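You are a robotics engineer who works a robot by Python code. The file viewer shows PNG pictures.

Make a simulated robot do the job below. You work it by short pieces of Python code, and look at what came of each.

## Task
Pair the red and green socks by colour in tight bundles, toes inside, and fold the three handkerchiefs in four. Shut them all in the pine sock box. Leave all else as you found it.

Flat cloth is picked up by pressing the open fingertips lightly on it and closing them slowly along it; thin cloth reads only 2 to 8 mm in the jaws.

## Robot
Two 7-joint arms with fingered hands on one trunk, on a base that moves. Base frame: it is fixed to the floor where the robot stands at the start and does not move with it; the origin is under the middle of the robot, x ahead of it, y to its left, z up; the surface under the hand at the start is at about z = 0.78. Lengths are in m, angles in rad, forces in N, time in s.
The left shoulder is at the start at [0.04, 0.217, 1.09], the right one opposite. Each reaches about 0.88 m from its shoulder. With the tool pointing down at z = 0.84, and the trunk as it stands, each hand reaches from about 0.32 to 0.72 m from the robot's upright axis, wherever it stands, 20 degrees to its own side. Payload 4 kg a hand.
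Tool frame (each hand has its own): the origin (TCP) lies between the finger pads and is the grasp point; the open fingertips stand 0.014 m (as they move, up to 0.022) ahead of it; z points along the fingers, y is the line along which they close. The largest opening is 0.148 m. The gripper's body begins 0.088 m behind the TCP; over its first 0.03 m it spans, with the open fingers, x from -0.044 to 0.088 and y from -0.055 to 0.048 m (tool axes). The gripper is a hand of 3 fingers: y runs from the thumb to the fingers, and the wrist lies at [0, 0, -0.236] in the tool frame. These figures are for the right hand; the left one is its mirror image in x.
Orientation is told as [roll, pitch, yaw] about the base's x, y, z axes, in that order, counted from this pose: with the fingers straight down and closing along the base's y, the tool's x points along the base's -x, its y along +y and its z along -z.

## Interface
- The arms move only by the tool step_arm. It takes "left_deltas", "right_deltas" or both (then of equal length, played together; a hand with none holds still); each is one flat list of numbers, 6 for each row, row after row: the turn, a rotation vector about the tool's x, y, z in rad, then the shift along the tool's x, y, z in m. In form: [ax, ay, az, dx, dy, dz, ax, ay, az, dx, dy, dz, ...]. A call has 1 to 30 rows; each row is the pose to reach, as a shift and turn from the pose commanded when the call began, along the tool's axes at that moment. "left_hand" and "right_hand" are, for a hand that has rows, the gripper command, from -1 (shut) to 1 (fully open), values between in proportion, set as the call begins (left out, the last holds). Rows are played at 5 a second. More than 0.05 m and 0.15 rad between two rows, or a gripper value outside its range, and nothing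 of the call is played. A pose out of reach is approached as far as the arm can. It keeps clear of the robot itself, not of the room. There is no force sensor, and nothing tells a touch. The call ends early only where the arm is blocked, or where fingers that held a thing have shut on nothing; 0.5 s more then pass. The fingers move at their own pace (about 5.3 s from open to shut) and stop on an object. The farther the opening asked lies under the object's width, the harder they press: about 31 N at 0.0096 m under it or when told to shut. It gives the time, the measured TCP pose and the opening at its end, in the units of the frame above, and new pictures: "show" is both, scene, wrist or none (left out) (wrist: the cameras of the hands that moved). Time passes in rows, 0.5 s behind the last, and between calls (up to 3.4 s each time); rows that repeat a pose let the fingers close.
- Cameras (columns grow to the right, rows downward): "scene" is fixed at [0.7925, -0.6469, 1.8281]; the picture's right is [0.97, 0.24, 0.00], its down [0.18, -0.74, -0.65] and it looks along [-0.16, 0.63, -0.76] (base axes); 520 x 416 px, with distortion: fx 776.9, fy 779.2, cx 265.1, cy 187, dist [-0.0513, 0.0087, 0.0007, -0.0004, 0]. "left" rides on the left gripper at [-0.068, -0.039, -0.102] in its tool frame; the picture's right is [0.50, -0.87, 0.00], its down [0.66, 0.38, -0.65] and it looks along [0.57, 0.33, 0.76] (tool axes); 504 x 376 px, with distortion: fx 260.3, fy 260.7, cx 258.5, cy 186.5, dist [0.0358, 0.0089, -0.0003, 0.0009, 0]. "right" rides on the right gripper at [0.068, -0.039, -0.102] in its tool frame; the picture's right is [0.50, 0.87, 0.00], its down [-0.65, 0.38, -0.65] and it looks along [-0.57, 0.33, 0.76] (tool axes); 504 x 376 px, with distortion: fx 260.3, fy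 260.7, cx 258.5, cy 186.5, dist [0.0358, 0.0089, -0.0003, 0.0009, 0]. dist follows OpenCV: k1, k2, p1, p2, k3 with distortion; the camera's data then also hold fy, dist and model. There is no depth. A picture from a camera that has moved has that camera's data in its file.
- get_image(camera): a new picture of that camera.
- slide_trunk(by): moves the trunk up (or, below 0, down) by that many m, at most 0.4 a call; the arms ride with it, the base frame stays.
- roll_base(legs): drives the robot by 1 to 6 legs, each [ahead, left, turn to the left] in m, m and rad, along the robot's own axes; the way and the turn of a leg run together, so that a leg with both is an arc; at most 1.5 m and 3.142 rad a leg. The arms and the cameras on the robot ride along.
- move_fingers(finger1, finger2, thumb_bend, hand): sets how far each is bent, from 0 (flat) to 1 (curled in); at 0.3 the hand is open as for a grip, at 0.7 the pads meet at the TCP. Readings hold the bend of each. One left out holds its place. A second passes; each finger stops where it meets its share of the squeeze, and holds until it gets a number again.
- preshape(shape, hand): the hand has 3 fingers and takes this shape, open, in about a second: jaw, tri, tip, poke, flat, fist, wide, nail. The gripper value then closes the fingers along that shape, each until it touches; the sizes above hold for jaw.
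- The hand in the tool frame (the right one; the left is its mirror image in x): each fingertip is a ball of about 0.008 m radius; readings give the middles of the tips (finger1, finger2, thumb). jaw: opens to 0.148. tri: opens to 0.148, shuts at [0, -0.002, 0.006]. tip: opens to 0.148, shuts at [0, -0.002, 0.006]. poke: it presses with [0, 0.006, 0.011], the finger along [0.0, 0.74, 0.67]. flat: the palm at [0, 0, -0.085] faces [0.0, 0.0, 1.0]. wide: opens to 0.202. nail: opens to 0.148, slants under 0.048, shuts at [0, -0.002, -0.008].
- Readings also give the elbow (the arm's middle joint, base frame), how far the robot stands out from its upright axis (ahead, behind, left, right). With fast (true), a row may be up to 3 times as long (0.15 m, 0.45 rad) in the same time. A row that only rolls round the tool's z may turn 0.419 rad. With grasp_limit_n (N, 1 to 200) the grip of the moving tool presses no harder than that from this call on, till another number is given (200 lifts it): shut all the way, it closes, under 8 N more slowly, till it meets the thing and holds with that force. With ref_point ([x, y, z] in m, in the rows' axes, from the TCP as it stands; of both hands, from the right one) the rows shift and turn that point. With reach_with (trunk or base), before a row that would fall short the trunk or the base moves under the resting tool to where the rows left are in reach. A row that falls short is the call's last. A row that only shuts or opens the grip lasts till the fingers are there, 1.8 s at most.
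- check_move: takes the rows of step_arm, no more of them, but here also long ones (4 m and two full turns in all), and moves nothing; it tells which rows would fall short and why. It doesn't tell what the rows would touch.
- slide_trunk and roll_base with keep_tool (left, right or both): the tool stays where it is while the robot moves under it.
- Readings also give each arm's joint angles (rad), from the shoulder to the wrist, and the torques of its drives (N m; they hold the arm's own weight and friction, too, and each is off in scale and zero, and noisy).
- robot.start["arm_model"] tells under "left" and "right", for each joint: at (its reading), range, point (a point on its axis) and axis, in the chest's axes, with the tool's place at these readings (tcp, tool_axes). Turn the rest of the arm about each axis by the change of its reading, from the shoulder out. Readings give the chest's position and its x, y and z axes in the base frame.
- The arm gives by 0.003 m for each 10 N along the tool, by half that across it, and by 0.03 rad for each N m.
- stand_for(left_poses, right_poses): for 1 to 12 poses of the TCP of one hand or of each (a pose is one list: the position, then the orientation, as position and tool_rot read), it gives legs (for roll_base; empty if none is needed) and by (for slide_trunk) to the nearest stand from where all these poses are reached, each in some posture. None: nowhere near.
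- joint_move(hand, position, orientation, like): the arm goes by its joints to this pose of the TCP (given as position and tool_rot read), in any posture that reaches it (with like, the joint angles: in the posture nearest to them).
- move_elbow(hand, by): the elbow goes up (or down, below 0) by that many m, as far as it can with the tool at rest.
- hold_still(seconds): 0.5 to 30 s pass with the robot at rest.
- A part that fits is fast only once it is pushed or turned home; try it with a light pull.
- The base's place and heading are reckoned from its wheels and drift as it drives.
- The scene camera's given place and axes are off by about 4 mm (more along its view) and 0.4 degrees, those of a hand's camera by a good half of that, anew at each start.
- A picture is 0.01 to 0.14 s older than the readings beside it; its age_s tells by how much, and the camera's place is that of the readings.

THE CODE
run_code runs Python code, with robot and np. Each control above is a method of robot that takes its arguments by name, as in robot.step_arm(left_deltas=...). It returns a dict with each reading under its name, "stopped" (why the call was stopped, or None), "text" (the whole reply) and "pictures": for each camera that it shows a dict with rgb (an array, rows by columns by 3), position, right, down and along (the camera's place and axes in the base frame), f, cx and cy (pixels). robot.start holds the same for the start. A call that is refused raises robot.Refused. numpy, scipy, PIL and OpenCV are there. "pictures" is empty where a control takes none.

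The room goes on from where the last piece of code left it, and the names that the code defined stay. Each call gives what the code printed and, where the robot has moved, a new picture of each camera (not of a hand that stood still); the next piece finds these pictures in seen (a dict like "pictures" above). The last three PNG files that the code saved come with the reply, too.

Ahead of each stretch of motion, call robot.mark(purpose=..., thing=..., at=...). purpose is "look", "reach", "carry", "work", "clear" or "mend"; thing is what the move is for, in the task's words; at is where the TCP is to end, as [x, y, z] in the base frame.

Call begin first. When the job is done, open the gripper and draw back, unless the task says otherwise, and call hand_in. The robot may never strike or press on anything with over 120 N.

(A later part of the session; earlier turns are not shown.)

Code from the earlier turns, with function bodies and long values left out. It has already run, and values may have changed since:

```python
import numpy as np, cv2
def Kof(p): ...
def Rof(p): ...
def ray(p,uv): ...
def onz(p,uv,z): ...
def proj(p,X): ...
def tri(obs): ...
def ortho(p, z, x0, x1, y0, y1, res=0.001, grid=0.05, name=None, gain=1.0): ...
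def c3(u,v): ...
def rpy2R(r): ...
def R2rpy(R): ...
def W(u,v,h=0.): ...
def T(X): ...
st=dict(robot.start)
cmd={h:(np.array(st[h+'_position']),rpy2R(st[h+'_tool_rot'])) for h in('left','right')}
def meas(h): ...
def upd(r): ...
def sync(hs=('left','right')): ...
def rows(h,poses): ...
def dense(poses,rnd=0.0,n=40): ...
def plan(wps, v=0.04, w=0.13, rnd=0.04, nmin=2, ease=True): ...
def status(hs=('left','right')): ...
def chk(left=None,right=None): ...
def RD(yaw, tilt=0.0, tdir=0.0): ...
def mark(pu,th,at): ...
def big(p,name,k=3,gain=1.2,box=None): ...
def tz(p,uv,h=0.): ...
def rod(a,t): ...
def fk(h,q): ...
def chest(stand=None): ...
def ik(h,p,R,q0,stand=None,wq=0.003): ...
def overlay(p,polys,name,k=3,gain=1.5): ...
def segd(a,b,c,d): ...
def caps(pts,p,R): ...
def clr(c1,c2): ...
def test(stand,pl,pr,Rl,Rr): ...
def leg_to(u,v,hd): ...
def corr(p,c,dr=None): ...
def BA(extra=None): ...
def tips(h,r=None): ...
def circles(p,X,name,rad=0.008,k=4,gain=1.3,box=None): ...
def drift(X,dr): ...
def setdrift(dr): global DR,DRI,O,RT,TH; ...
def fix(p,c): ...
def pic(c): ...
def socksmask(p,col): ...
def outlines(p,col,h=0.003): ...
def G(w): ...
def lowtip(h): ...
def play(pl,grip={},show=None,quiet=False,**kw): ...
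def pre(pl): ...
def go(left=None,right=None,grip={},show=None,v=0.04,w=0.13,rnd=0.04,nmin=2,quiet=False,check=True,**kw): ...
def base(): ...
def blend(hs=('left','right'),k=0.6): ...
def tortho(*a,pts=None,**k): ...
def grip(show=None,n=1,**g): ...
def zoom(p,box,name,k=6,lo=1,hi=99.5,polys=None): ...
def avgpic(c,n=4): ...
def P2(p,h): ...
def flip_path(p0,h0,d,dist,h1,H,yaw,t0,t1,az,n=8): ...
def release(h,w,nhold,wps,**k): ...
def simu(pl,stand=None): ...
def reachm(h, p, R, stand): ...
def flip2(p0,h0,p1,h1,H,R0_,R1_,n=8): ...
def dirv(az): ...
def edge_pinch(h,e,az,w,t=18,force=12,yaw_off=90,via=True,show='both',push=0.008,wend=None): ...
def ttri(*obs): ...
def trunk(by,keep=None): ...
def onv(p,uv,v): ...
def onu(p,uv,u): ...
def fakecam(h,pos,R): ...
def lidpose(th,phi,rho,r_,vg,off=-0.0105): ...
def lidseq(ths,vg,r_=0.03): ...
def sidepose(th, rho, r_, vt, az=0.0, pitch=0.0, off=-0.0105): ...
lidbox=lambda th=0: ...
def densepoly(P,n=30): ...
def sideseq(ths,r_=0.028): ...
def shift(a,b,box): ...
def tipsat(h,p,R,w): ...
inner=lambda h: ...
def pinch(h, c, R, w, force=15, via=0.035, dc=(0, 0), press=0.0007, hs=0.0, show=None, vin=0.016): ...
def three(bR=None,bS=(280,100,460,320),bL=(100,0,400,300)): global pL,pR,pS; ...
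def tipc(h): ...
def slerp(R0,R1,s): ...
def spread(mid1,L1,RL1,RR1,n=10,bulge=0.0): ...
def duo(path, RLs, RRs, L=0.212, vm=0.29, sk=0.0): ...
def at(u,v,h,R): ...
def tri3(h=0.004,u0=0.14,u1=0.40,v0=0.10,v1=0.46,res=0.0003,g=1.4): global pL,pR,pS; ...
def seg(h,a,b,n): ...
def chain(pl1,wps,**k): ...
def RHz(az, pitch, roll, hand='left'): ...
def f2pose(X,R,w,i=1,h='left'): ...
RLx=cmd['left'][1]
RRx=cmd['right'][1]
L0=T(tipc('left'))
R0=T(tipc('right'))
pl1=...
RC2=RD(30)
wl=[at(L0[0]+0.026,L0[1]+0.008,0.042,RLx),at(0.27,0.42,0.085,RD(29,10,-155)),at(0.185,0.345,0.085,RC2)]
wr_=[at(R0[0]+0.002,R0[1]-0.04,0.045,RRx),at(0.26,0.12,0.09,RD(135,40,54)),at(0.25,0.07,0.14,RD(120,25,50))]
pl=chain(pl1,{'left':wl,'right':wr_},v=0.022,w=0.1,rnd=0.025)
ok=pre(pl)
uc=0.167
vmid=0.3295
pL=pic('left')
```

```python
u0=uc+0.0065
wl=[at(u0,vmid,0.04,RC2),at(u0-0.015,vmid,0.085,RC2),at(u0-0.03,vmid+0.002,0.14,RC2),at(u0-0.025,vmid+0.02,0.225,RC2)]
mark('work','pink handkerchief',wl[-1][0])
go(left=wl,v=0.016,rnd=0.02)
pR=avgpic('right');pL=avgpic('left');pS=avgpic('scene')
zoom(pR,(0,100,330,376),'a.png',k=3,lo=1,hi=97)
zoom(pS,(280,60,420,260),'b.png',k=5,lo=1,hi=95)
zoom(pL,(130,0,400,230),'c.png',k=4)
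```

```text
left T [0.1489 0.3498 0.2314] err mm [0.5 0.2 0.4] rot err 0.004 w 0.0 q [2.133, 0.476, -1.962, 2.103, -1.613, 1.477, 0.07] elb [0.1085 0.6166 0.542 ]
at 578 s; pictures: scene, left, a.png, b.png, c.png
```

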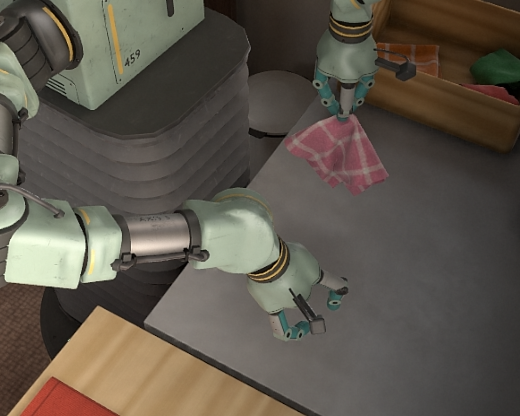

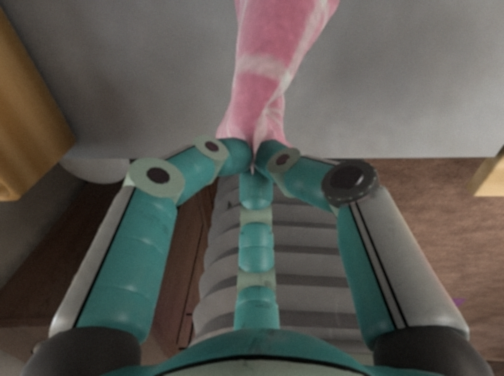

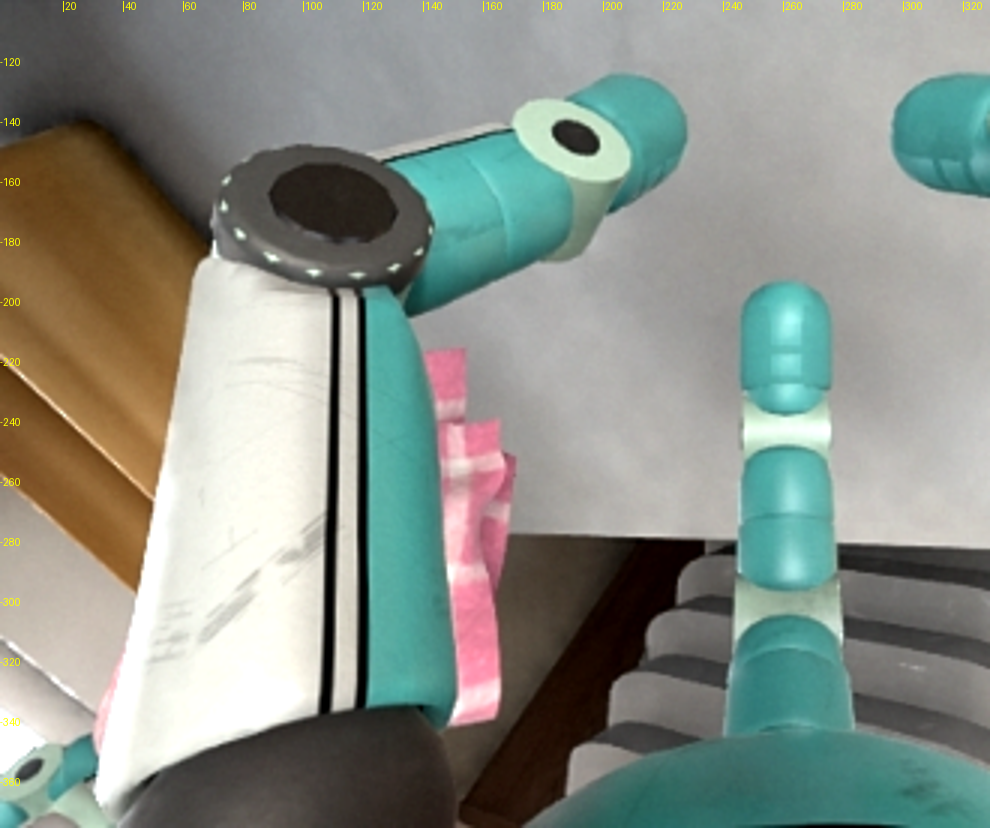

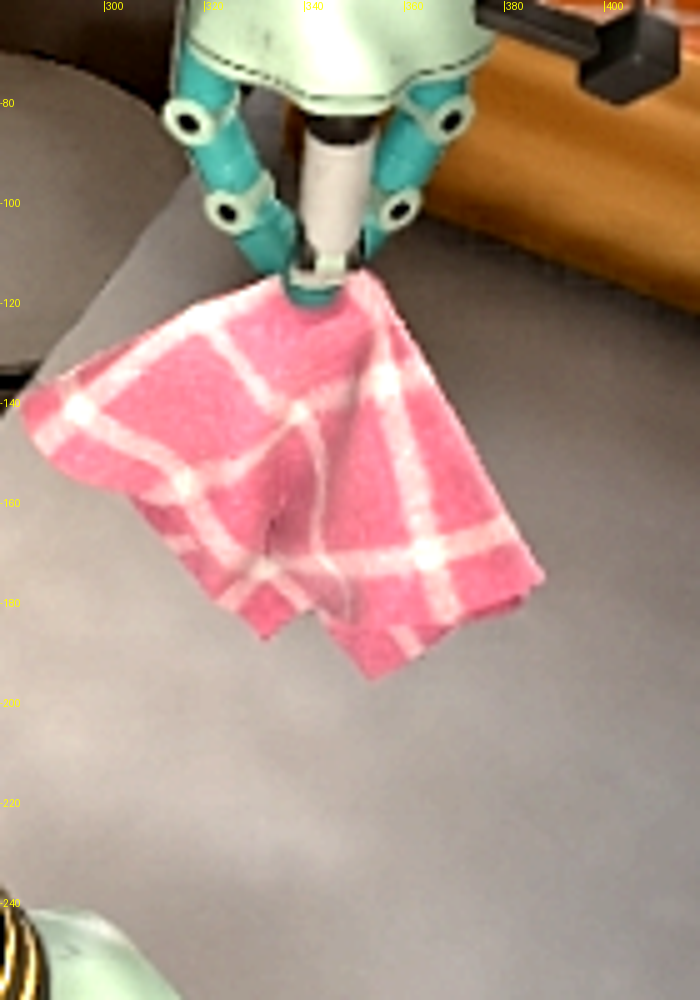

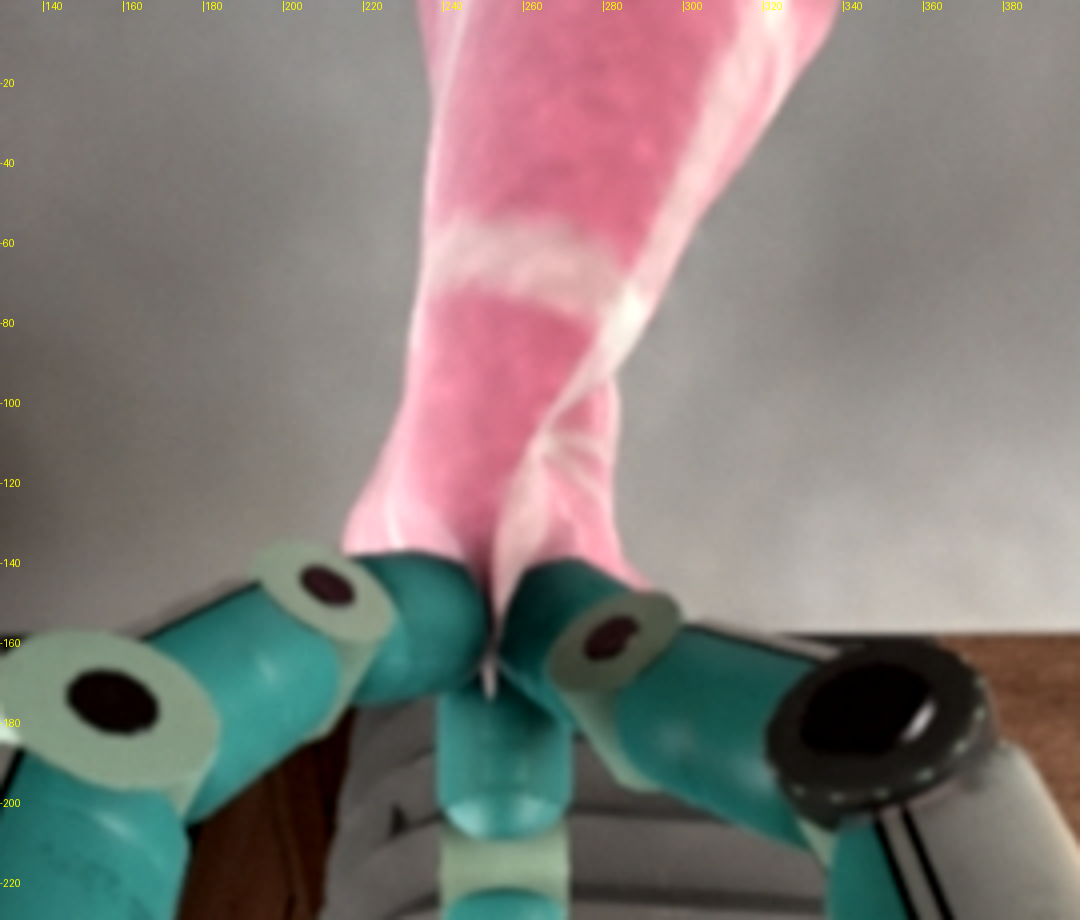

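```python
ttri((pS,(388,175)),(pR,(154,216)))
ttri((pS,(354,195)),(pR,(166,240)))
ttri((pS,(332,187)),(pR,(171,251)))
ttri((pS,(286,146)),(pR,(165,339)))
tortho(pS,0.012,0.0,0.40,0.58,0.92,0.0004,0.02,'a.png',1.6)
```

```text
[ 0.1765  0.4744 -0.0184] [array([-13.4,  -2.4]), array([-9.2, -9.2])]
[0.1762 0.3259 0.0725] [array([-11.2,  -0.4]), array([-10.7,  -8.3])]
[0.1468 0.3281 0.0724] [array([-4.6, -0. ]), array([-4.4, -3.3])]
[0.0772 0.3056 0.1543] [array([-1.1,  0.2]), array([-1.3, -0.6])]
at 578 s; pictures: a.png
```

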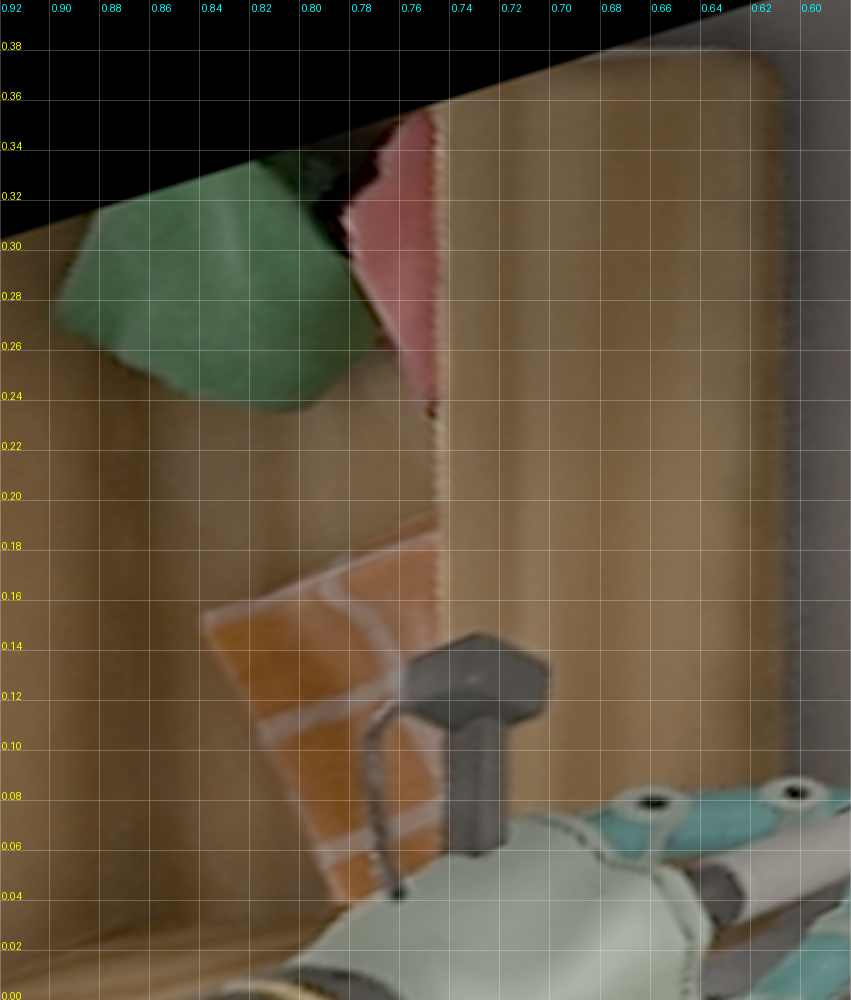

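```python
RBp=RD(8,4,90)
wl=[at(0.15,0.47,0.226,RD(24)),at(0.15,0.61,0.222,RD(18)),at(0.152,0.70,0.165,RD(15)),at(0.157,0.768,0.073,RD(11,2,90)),at(0.165,0.808,0.036,RBp)]
pl=plan({'left':wl},v=0.024,w=0.1,rnd=0.04);ok=pre(pl);print(ok);simu(pl)
if ok:
    mark('carry','pink handkerchief',wl[-1][0]);play(pl)
    pL=avgpic('left');pS=avgpic('scene')
    zoom(pL,(0,0,504,376),'a.png',k=3,lo=1,hi=99);zoom(pS,(340,0,520,120),'b.png',k=6)
```

```text
True
[(0, 0, 231), (0, 0, 247), (0, 0, 269), (0, 0, 290), (0, 0, 303), (0, 0, 303), (0, 0, 303), (0, 0, 303), (0, 0, 303), (0, 0, 303), (0, 0, 303), (0, 0, 303), (0, 0, 303), (0, 0, 303), (0, 0, 303), (0, 0, 303), (0, 0, 303), (0, 0, 303), (0, 0, 303), (0, 0, 303), (0, 0, 303), (0, 0, 303), (0, 0, 303), (0, 0, 303), (0, 0, 303)]
{'left': array([ 2.1067,  1.3995, -2.5256,  1.7   , -1.9934,  1.3731, -1.4592]), 'right': array([ 1.9536,  0.8024, -2.1647,  1.9376, -1.7018,  0.8836,  0.2156])}
left T [0.1655 0.8081 0.0428] err mm [0.6 0.3 0.8] rot err 0.003 w 0.0 q [1.866, 1.45, -2.222, 1.719, -2.082, 1.461, -1.48] elb [-0.0942  0.85    0.373 ]
at 585 s; pictures: scene, left, a.png, b.png
```

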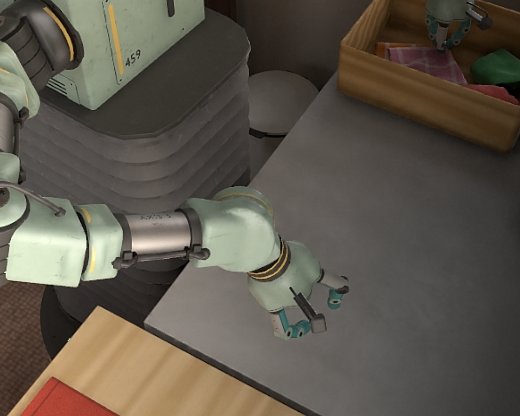

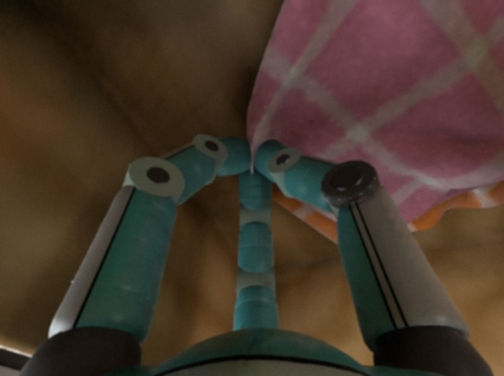

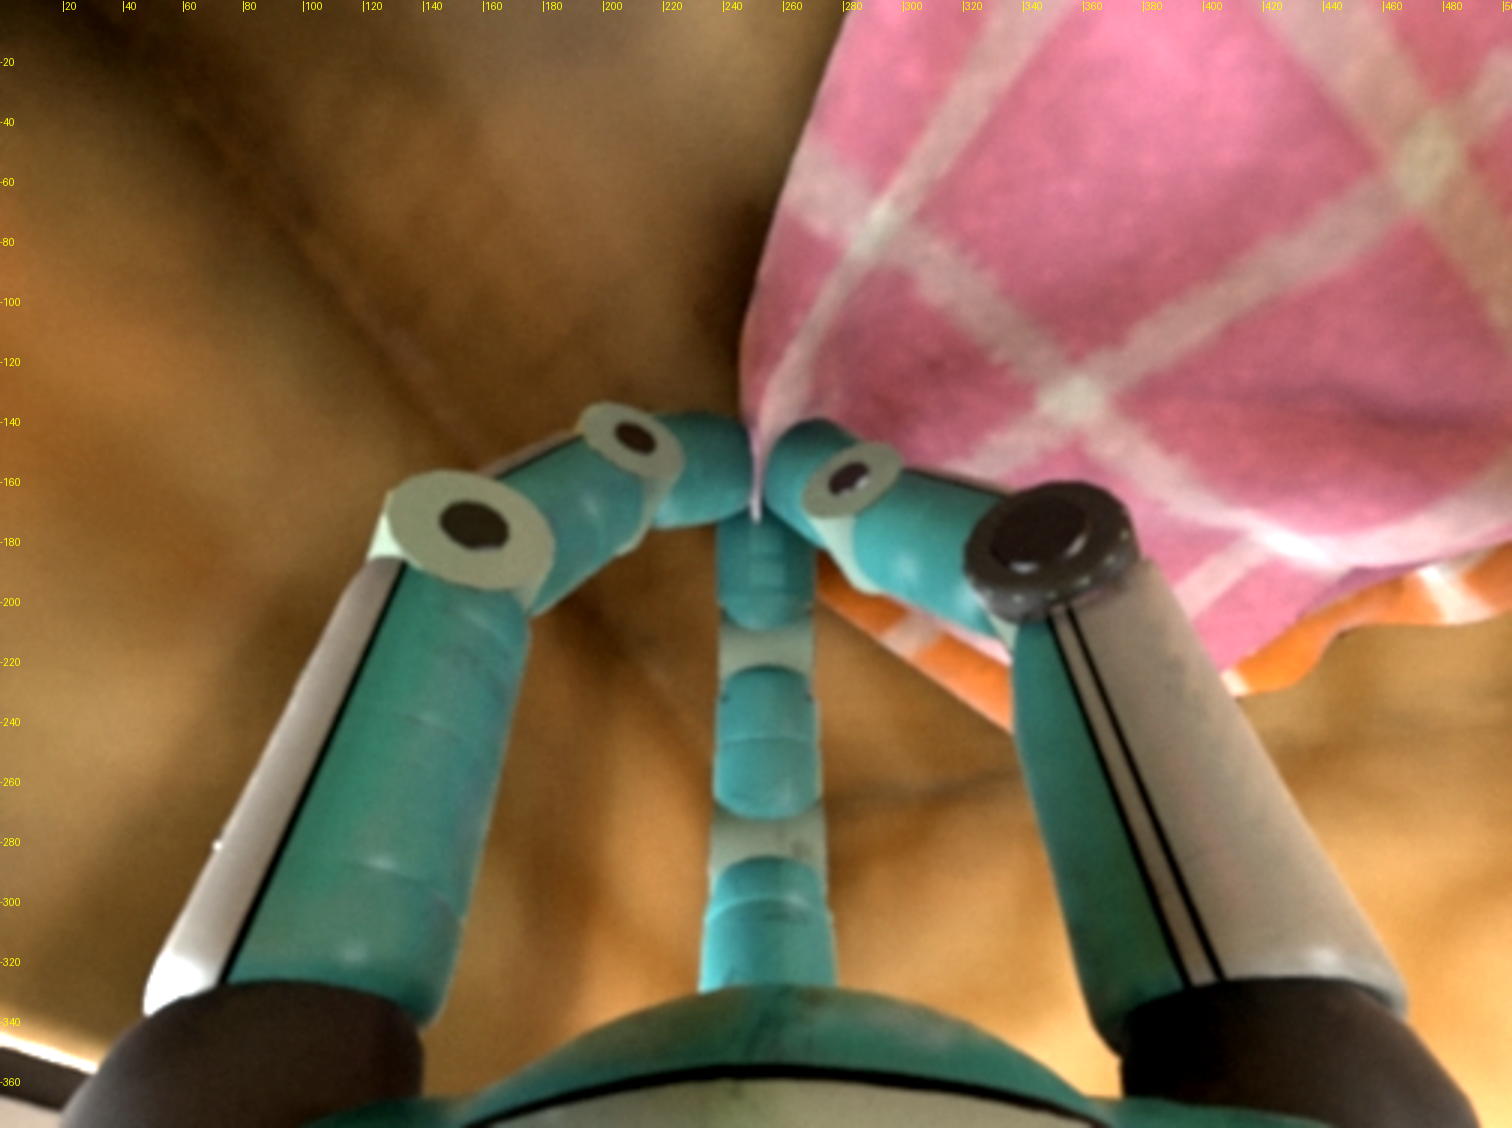

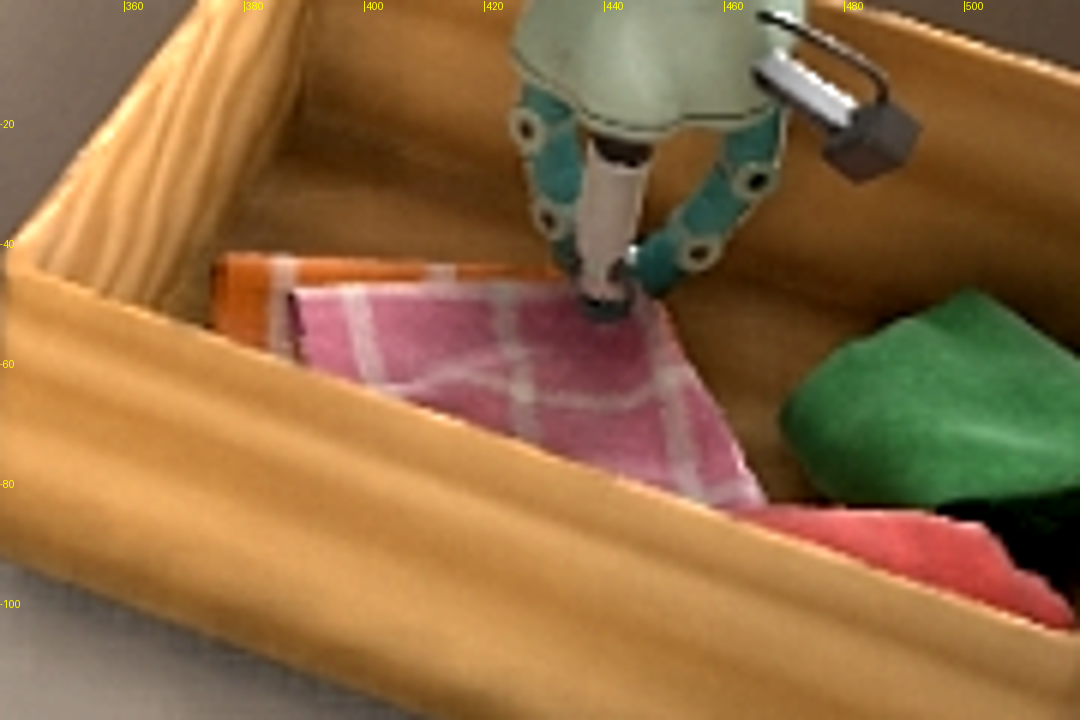

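```python
pl1={'left':[at(0.165,0.808,0.036+0.002*i,RBp) for i in range(1,5)]}
wl=[at(0.166,0.808,0.08,RBp),at(0.185,0.77,0.17,RD(15)),at(0.21,0.70,0.20,RD(25,6,0))]
pl=chain(pl1,{'left':wl},v=0.025,w=0.1,rnd=0.03)
ok=pre(pl);print(ok)
if ok:
    mark('clear','pink handkerchief',wl[-1][0]);play(pl,grip={'left':G(0.04)})
    pL=avgpic('left');pS=avgpic('scene');pR=avgpic('right')
    tortho(pL,0.02,0.0,0.40,0.58,0.92,0.0004,0.02,'a.png',1.6);zoom(pS,(340,0,520,120),'b.png',k=6)
```

```text
True
left T [0.2098 0.6996 0.2073] err mm [ 0.3 -0.5  1.3] rot err 0.002 w 0.0408 q [2.061, 1.337, -1.934, 1.894, -2.1, 1.892, -1.121] elb [-0.0613  0.8365  0.413 ]
at 588 s; pictures: scene, left, a.png, b.png
```

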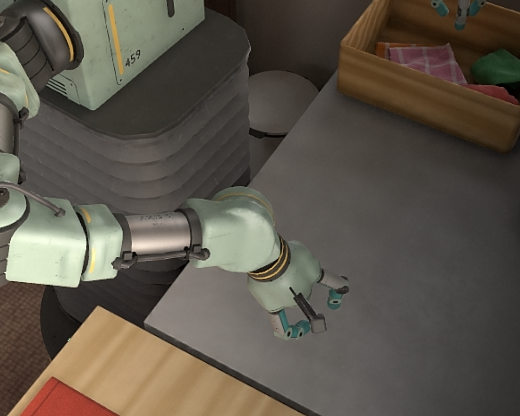

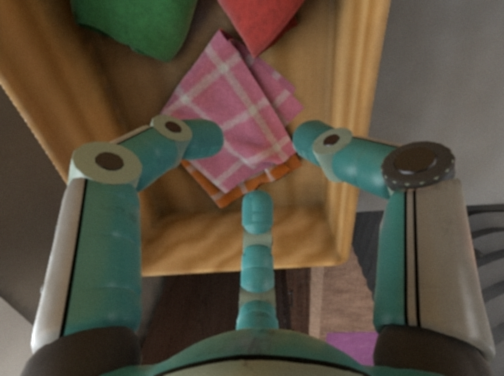

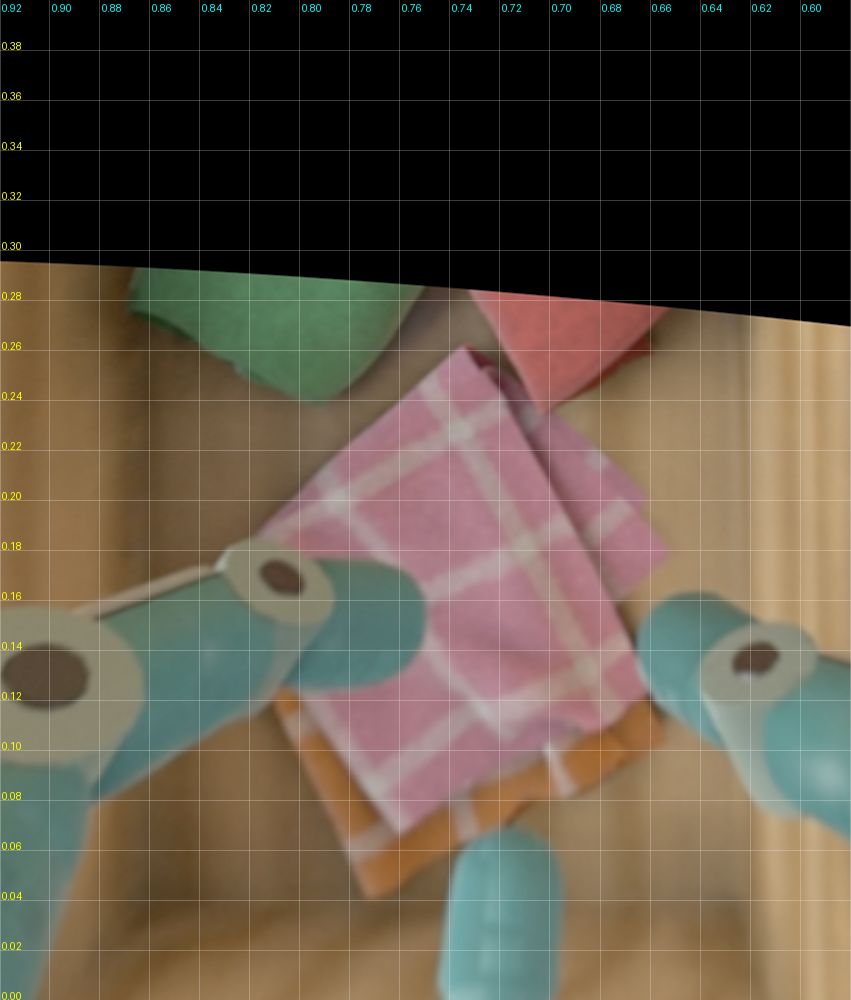

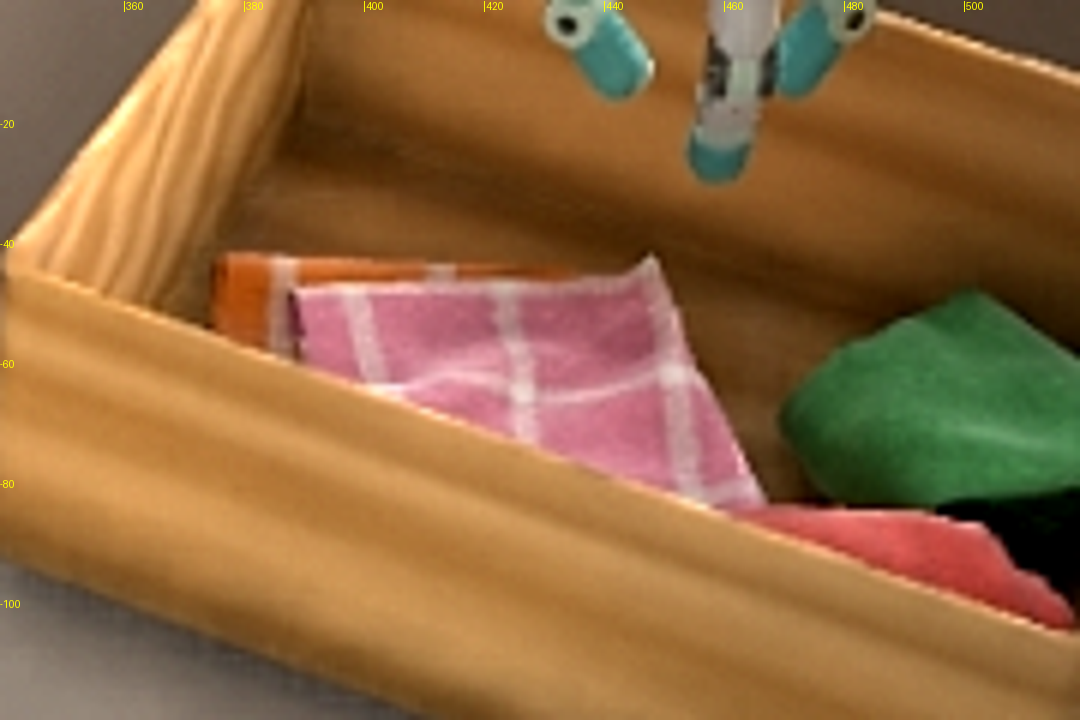

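```python
zoom(pL,(130,10,340,230),'a.png',k=6,lo=1,hi=99)
zoom(pS,(410,25,480,90),'b.png',k=12)
for hh in (0.02,0.03,0.04,0.05): print(hh,tz(pS,(448,42),hh),proj(pL,W(*tz(pS,(448,42),hh))))
ttri((pS,(387.5,47.5)),(pL,(224,195)))
ttri((pS,(375,42)),(pL,(221,209)))
```

```text
0.02 [0.1698 0.8498 0.02  ] [137.6365 128.605 ]
0.03 [0.1727 0.8372 0.03  ] [144.0373 128.7353]
0.04 [0.1757 0.8246 0.04  ] [150.8833 128.8714]
0.05 [0.1786 0.8119 0.05  ] [158.2241 129.0136]
[0.0701 0.7605 0.0285] [array([-0.1, -0.2]), array([ 0.1, -0.3])]
[0.0386 0.7713 0.0213] [array([0.1, 0.3]), array([-0.1,  0.4])]
at 588 s; pictures: a.png, b.png
```

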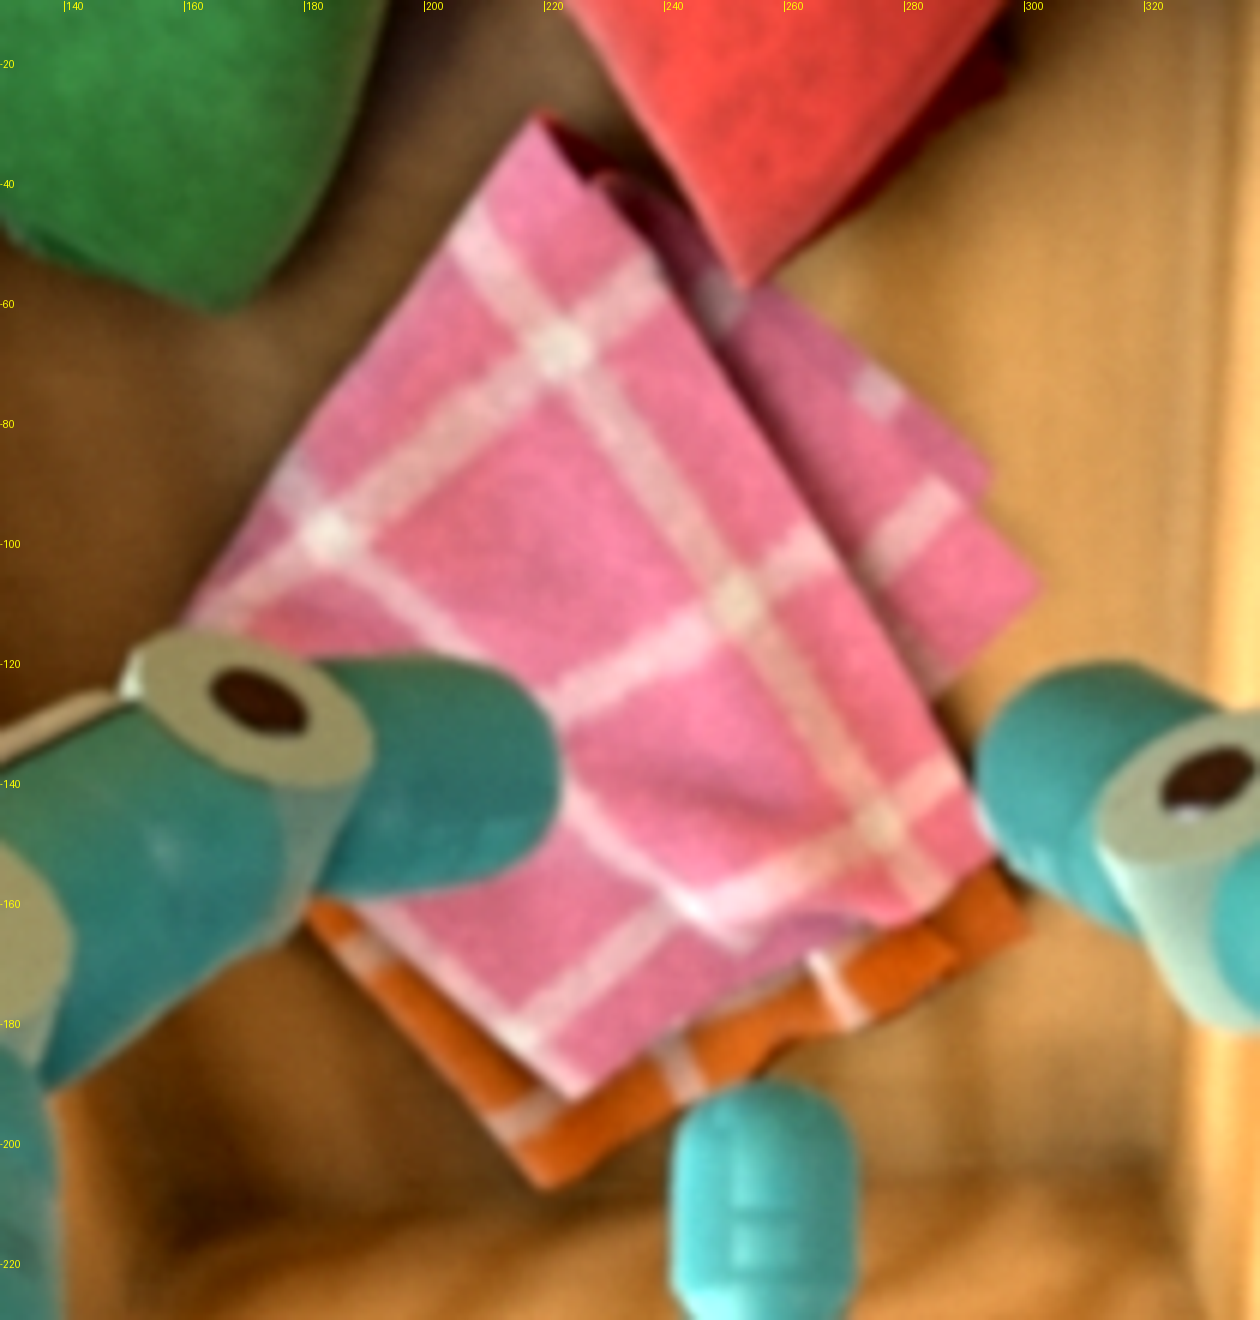

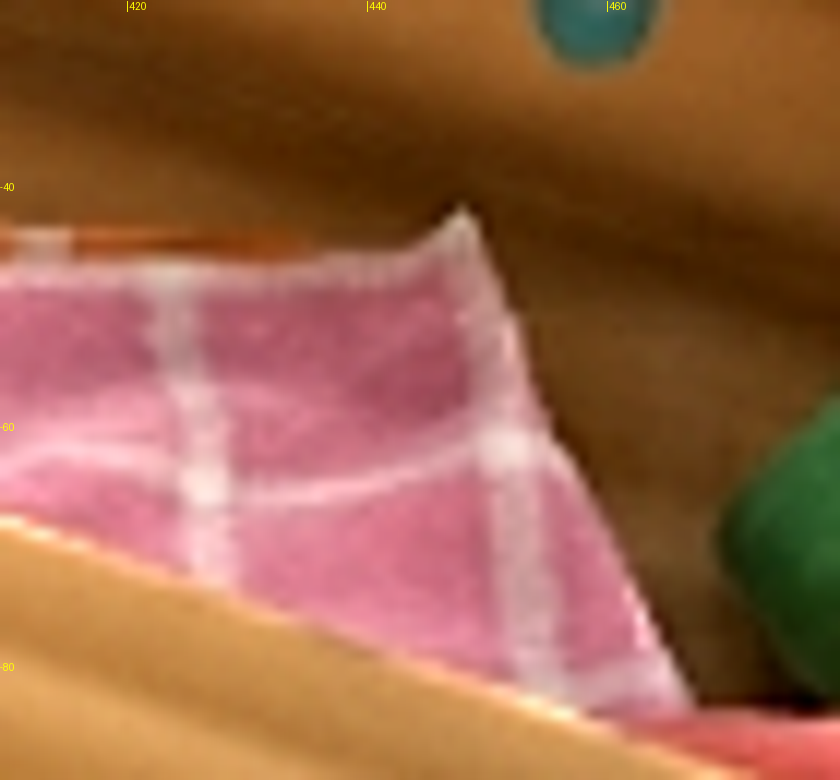

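```python
RBq=RD(2,3,270)
wl=[at(0.18,0.785,0.15,RD(8)),at(0.173,0.809,0.075,RBq),at(0.173,0.809,0.0315,RBq)]
mark('mend','pink handkerchief',wl[-1][0])
go(left=wl,v=0.025,rnd=0.03,grip={'left':G(0.042)})
pL=avgpic('left');pS=avgpic('scene')
zoom(pL,(120,40,420,300),'a.png',k=4);zoom(pS,(400,10,490,95),'b.png',k=10);print(T(tips('left')))
```

```text
left T [0.173  0.8099 0.0387] err mm [0.1 0.6 1.2] rot err 0.002 w 0.042 q [1.723, 1.449, -2.073, 1.593, -1.913, 1.426, -1.74] elb [-0.092   0.8496  0.367 ]
[[0.1971 0.8247 0.0326]
 [0.1472 0.8226 0.0322]
 [0.1735 0.7807 0.0342]]
at 591 s; pictures: scene, left, a.png, b.png
```

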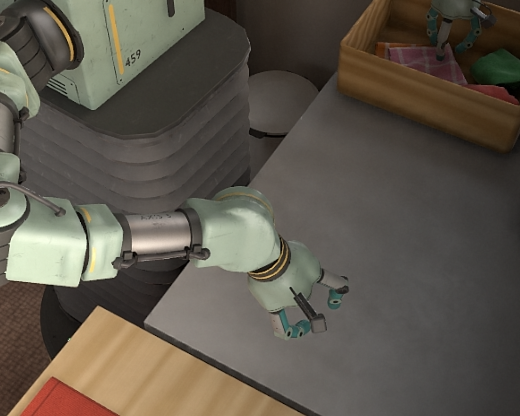

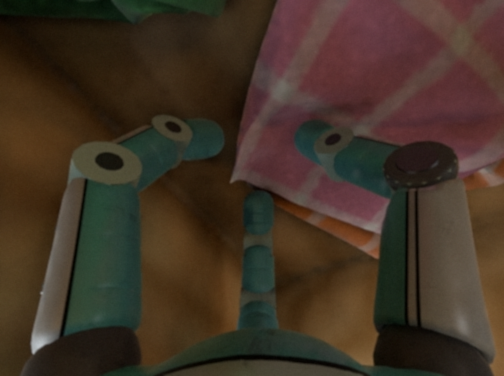

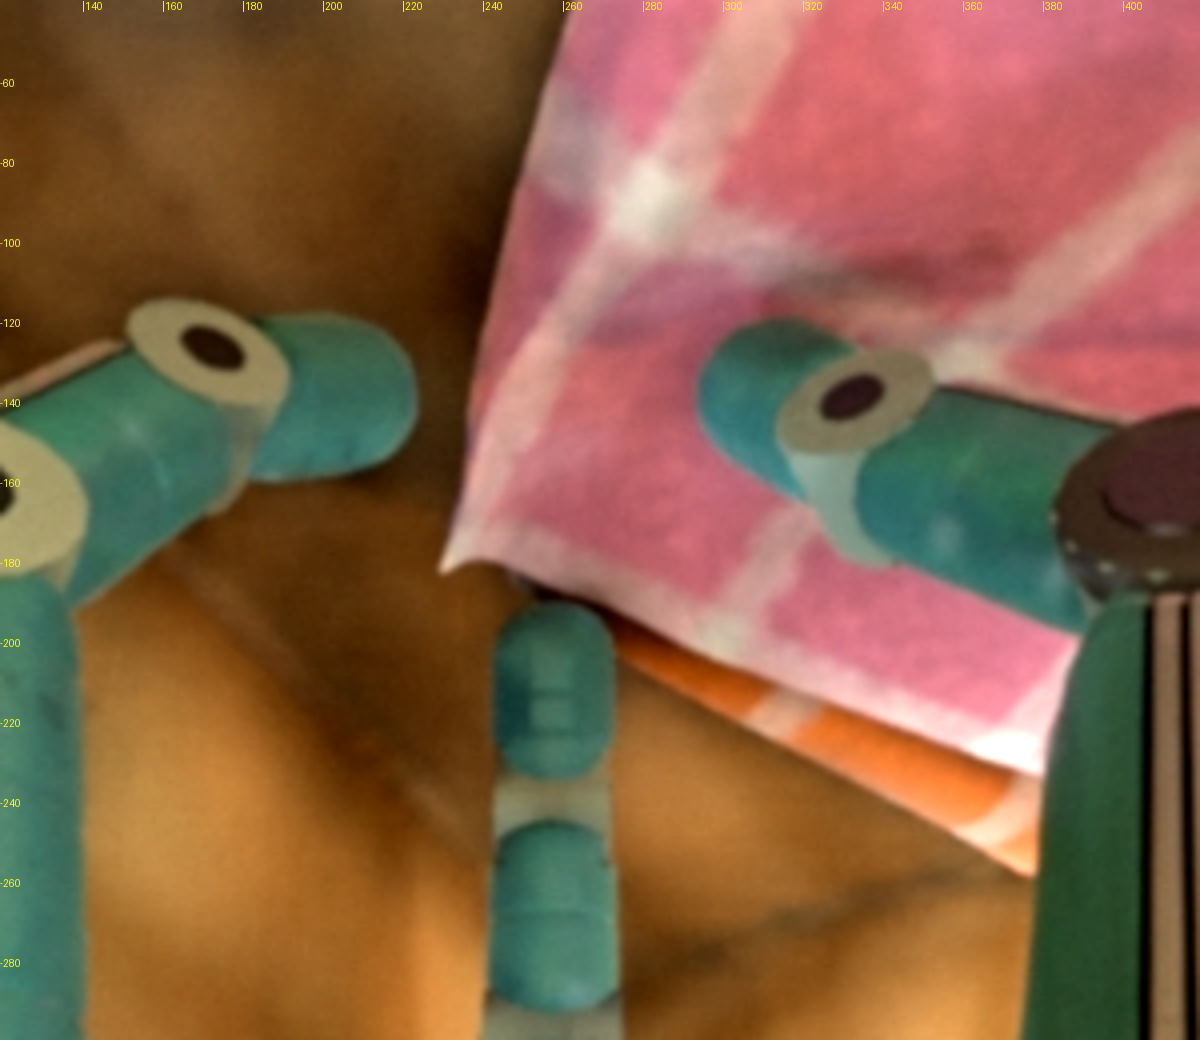

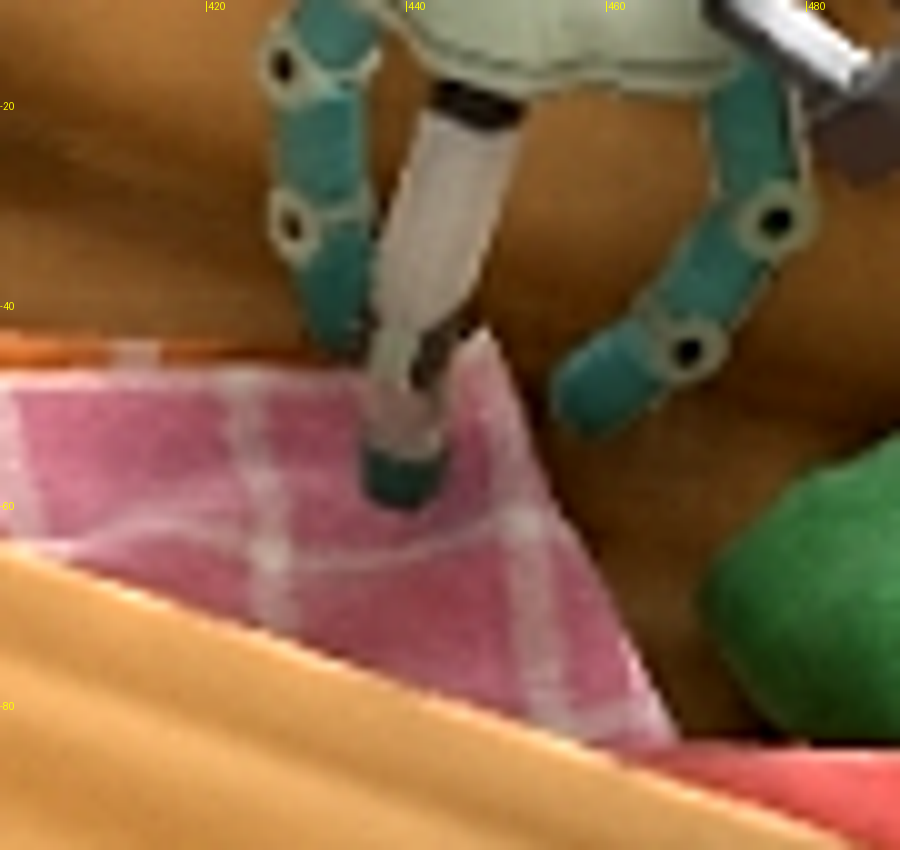

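```python
pl={'left':[at(0.173,0.809-0.0004*i,0.0315-0.0001*i,RBq) for i in range(1,10)]}
play(pl,grip={'left':-1},grasp_limit_n=15);print(st['left_fingertips'])
go(left=[at(0.172,0.803,0.06,RBq),at(0.168,0.785,0.10,RBq)],v=0.016,rnd=0.02)
pL=avgpic('left');pS=avgpic('scene')
zoom(pL,(120,0,480,300),'a.png',k=3);zoom(pS,(360,0,500,105),'b.png',k=7)
```

```text
left T [0.1729 0.8061 0.0379] err mm [0.  0.4 1.3] rot err 0.002 w 0.0 q [1.719, 1.447, -2.072, 1.606, -1.916, 1.421, -1.724] elb [-0.0911  0.8499  0.366 ]
[[-0.0066, 0.0036, 0.0081], [0.0074, 0.0041, 0.0089], [0.0002, -0.0029, 0.0064]]
left T [0.1686 0.7855 0.1074] err mm [ 0.6 -0.   1.4] rot err 0.002 w 0.0 q [1.854, 1.494, -1.977, 1.73, -2.042, 1.71, -1.749] elb [-0.1067  0.8538  0.374 ]
at 597 s; pictures: scene, left, a.png, b.png
```

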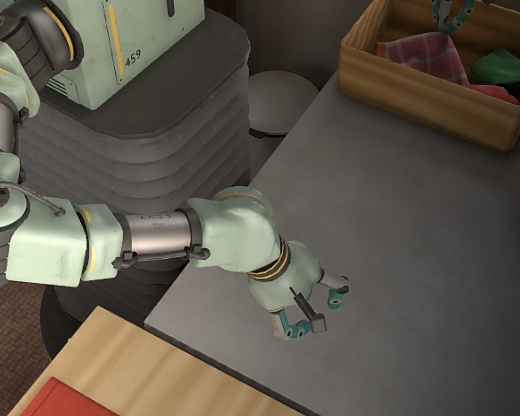

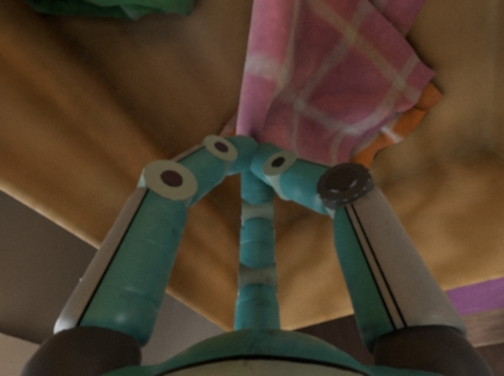

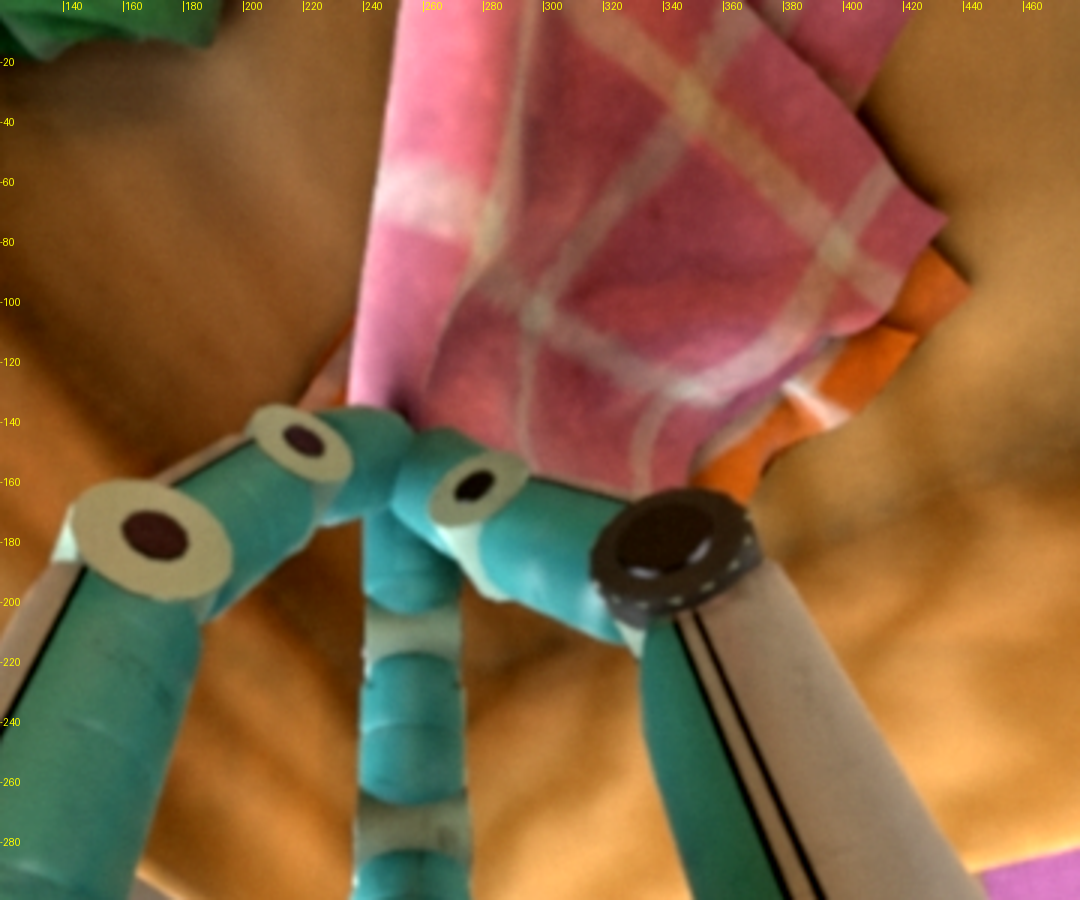

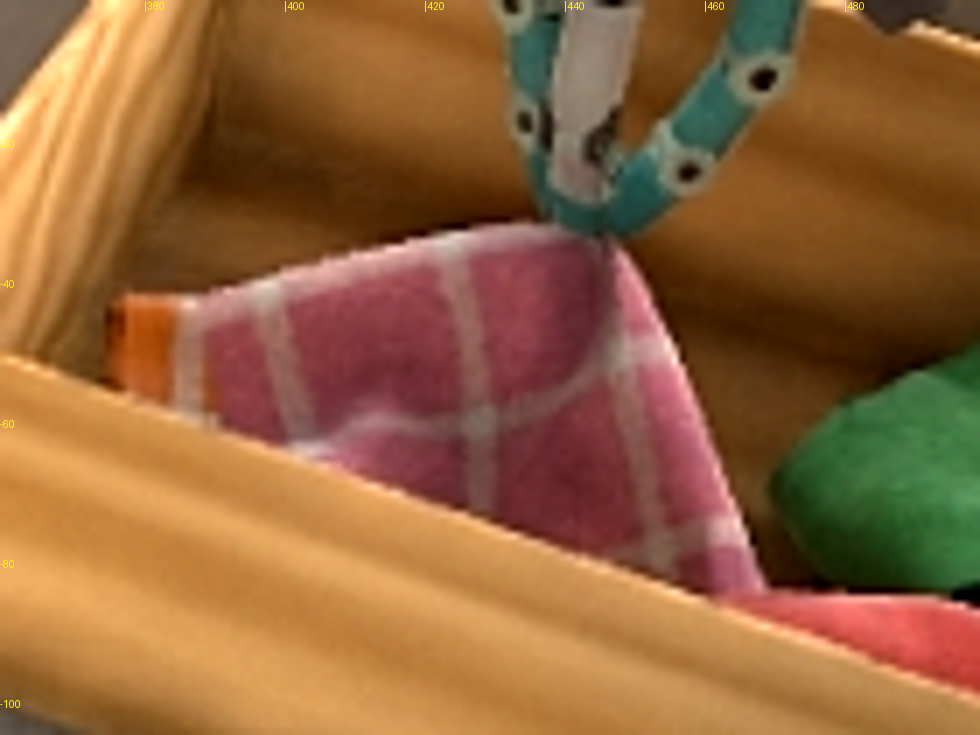

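```python
RLk=RD(-50,12,-70)
wl=[at(0.162,0.762,0.17,RD(2)),at(0.16,0.745,0.25,RD(0)),at(0.17,0.67,0.32,RD(-10)),at(0.20,0.54,0.335,RD(-32,6,-70)),at(0.23,0.42,0.335,RLk)]
RRk=RHz(75,10,0,'right');print(T(tipsat('right',W(0,0,0),RRk,0.036)),T(W(0,0,0)+RRk@np.array([0.068,-0.039,-0.102])))
wr_=[at(0.24,0.11,0.20,slerp(cmd['right'][1],RRk,0.5)),at(0.215,0.19,0.235,RRk)]
pl=plan({'left':wl,'right':wr_},v=0.02,w=0.1,rnd=0.05);ok=pre(pl);print(ok,len(pl['left']));simu(pl)
q,e,pts=ik('right',*wr_[-1],np.array(st['right_joint angles']));print(q,e,T(pts))
```

```text
[[-0.012   0.0053 -0.0232]
 [-0.01    0.0128  0.0211]
 [ 0.0266 -0.001  -0.001 ]] [ 0.0086 -0.1185 -0.0493]
True 28
[(0, 0, 303), (0, 0, 303), (0, 0, 303), (0, 0, 303), (0, 0, 303), (0, 0, 303), (0, 0, 303), (0, 0, 303), (0, 0, 303), (0, 0, 303), (0, 0, 303), (0, 0, 303), (0, 0, 303), (0, 0, 303), (0, 0, 303), (0, 0, 303), (0, 0, 303), (0, 0, 303), (0, 0, 303), (0, 0, 303), (0, 0, 303), (0, 0, 303), (0, 0, 303), (0, 0, 303), (0, 0, 303), (0, 0, 297), (0, 0, 282), (0, 0, 275)]
{'left': array([ 1.9713,  0.7476, -1.4868,  1.7862, -1.8537,  2.0075, -1.9217]), 'right': array([ 1.2919,  0.9941, -1.5114,  1.9848, -0.5434,  0.4614,  0.0463])}
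[ 1.1844  0.9861 -1.3644  1.985  -0.7378  0.5053  0.2001] 0.0001525857275883474 [[-0.2242  0.136   0.3702]
 [-0.23    0.0661  0.3702]
 [-0.1816 -0.0295  0.3474]
 [-0.0426 -0.2386  0.2909]
 [ 0.0356 -0.1875  0.2817]
 [ 0.1533 -0.0399  0.2772]
 [ 0.1674  0.0124  0.2676]]
at 597 s; pictures: scene
```

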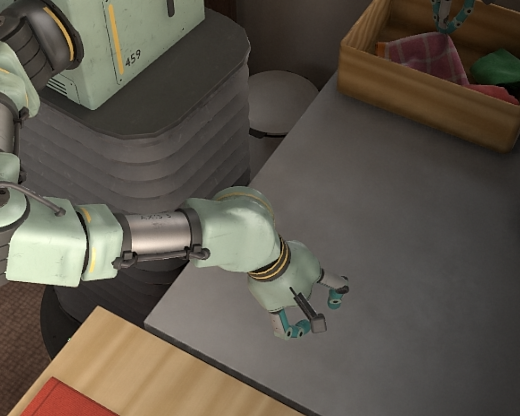

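```python
mark('mend','pink handkerchief',wl[-1][0])
play(pl,grip={'right':G(0.036)})
pR=avgpic('right');pL=avgpic('left');pS=avgpic('scene')
zoom(pR,(80,0,460,300),'a.png',k=3,lo=1,hi=97)
zoom(pS,(330,10,480,220),'b.png',k=5,lo=1,hi=95)
zoom(pL,(130,0,400,230),'c.png',k=4)
```

```text
left T [0.2297 0.4216 0.3417] err mm [0.3 0.4 0.8] rot err 0.004 w 0.0 q [2.011, 0.763, -1.546, 1.817, -1.801, 1.943, -1.883] elb [0.082  0.7058 0.493 ]
right T [0.2136 0.1853 0.2369] err mm [0.4 1.  0.9] rot err 0.004 w 0.035 q [1.274, 0.997, -1.497, 2.0, -0.571, 0.454, 0.063] elb [-0.0391 -0.2416  0.308 ]
at 611 s; pictures: scene, right, left, a.png, b.png, c.png
```

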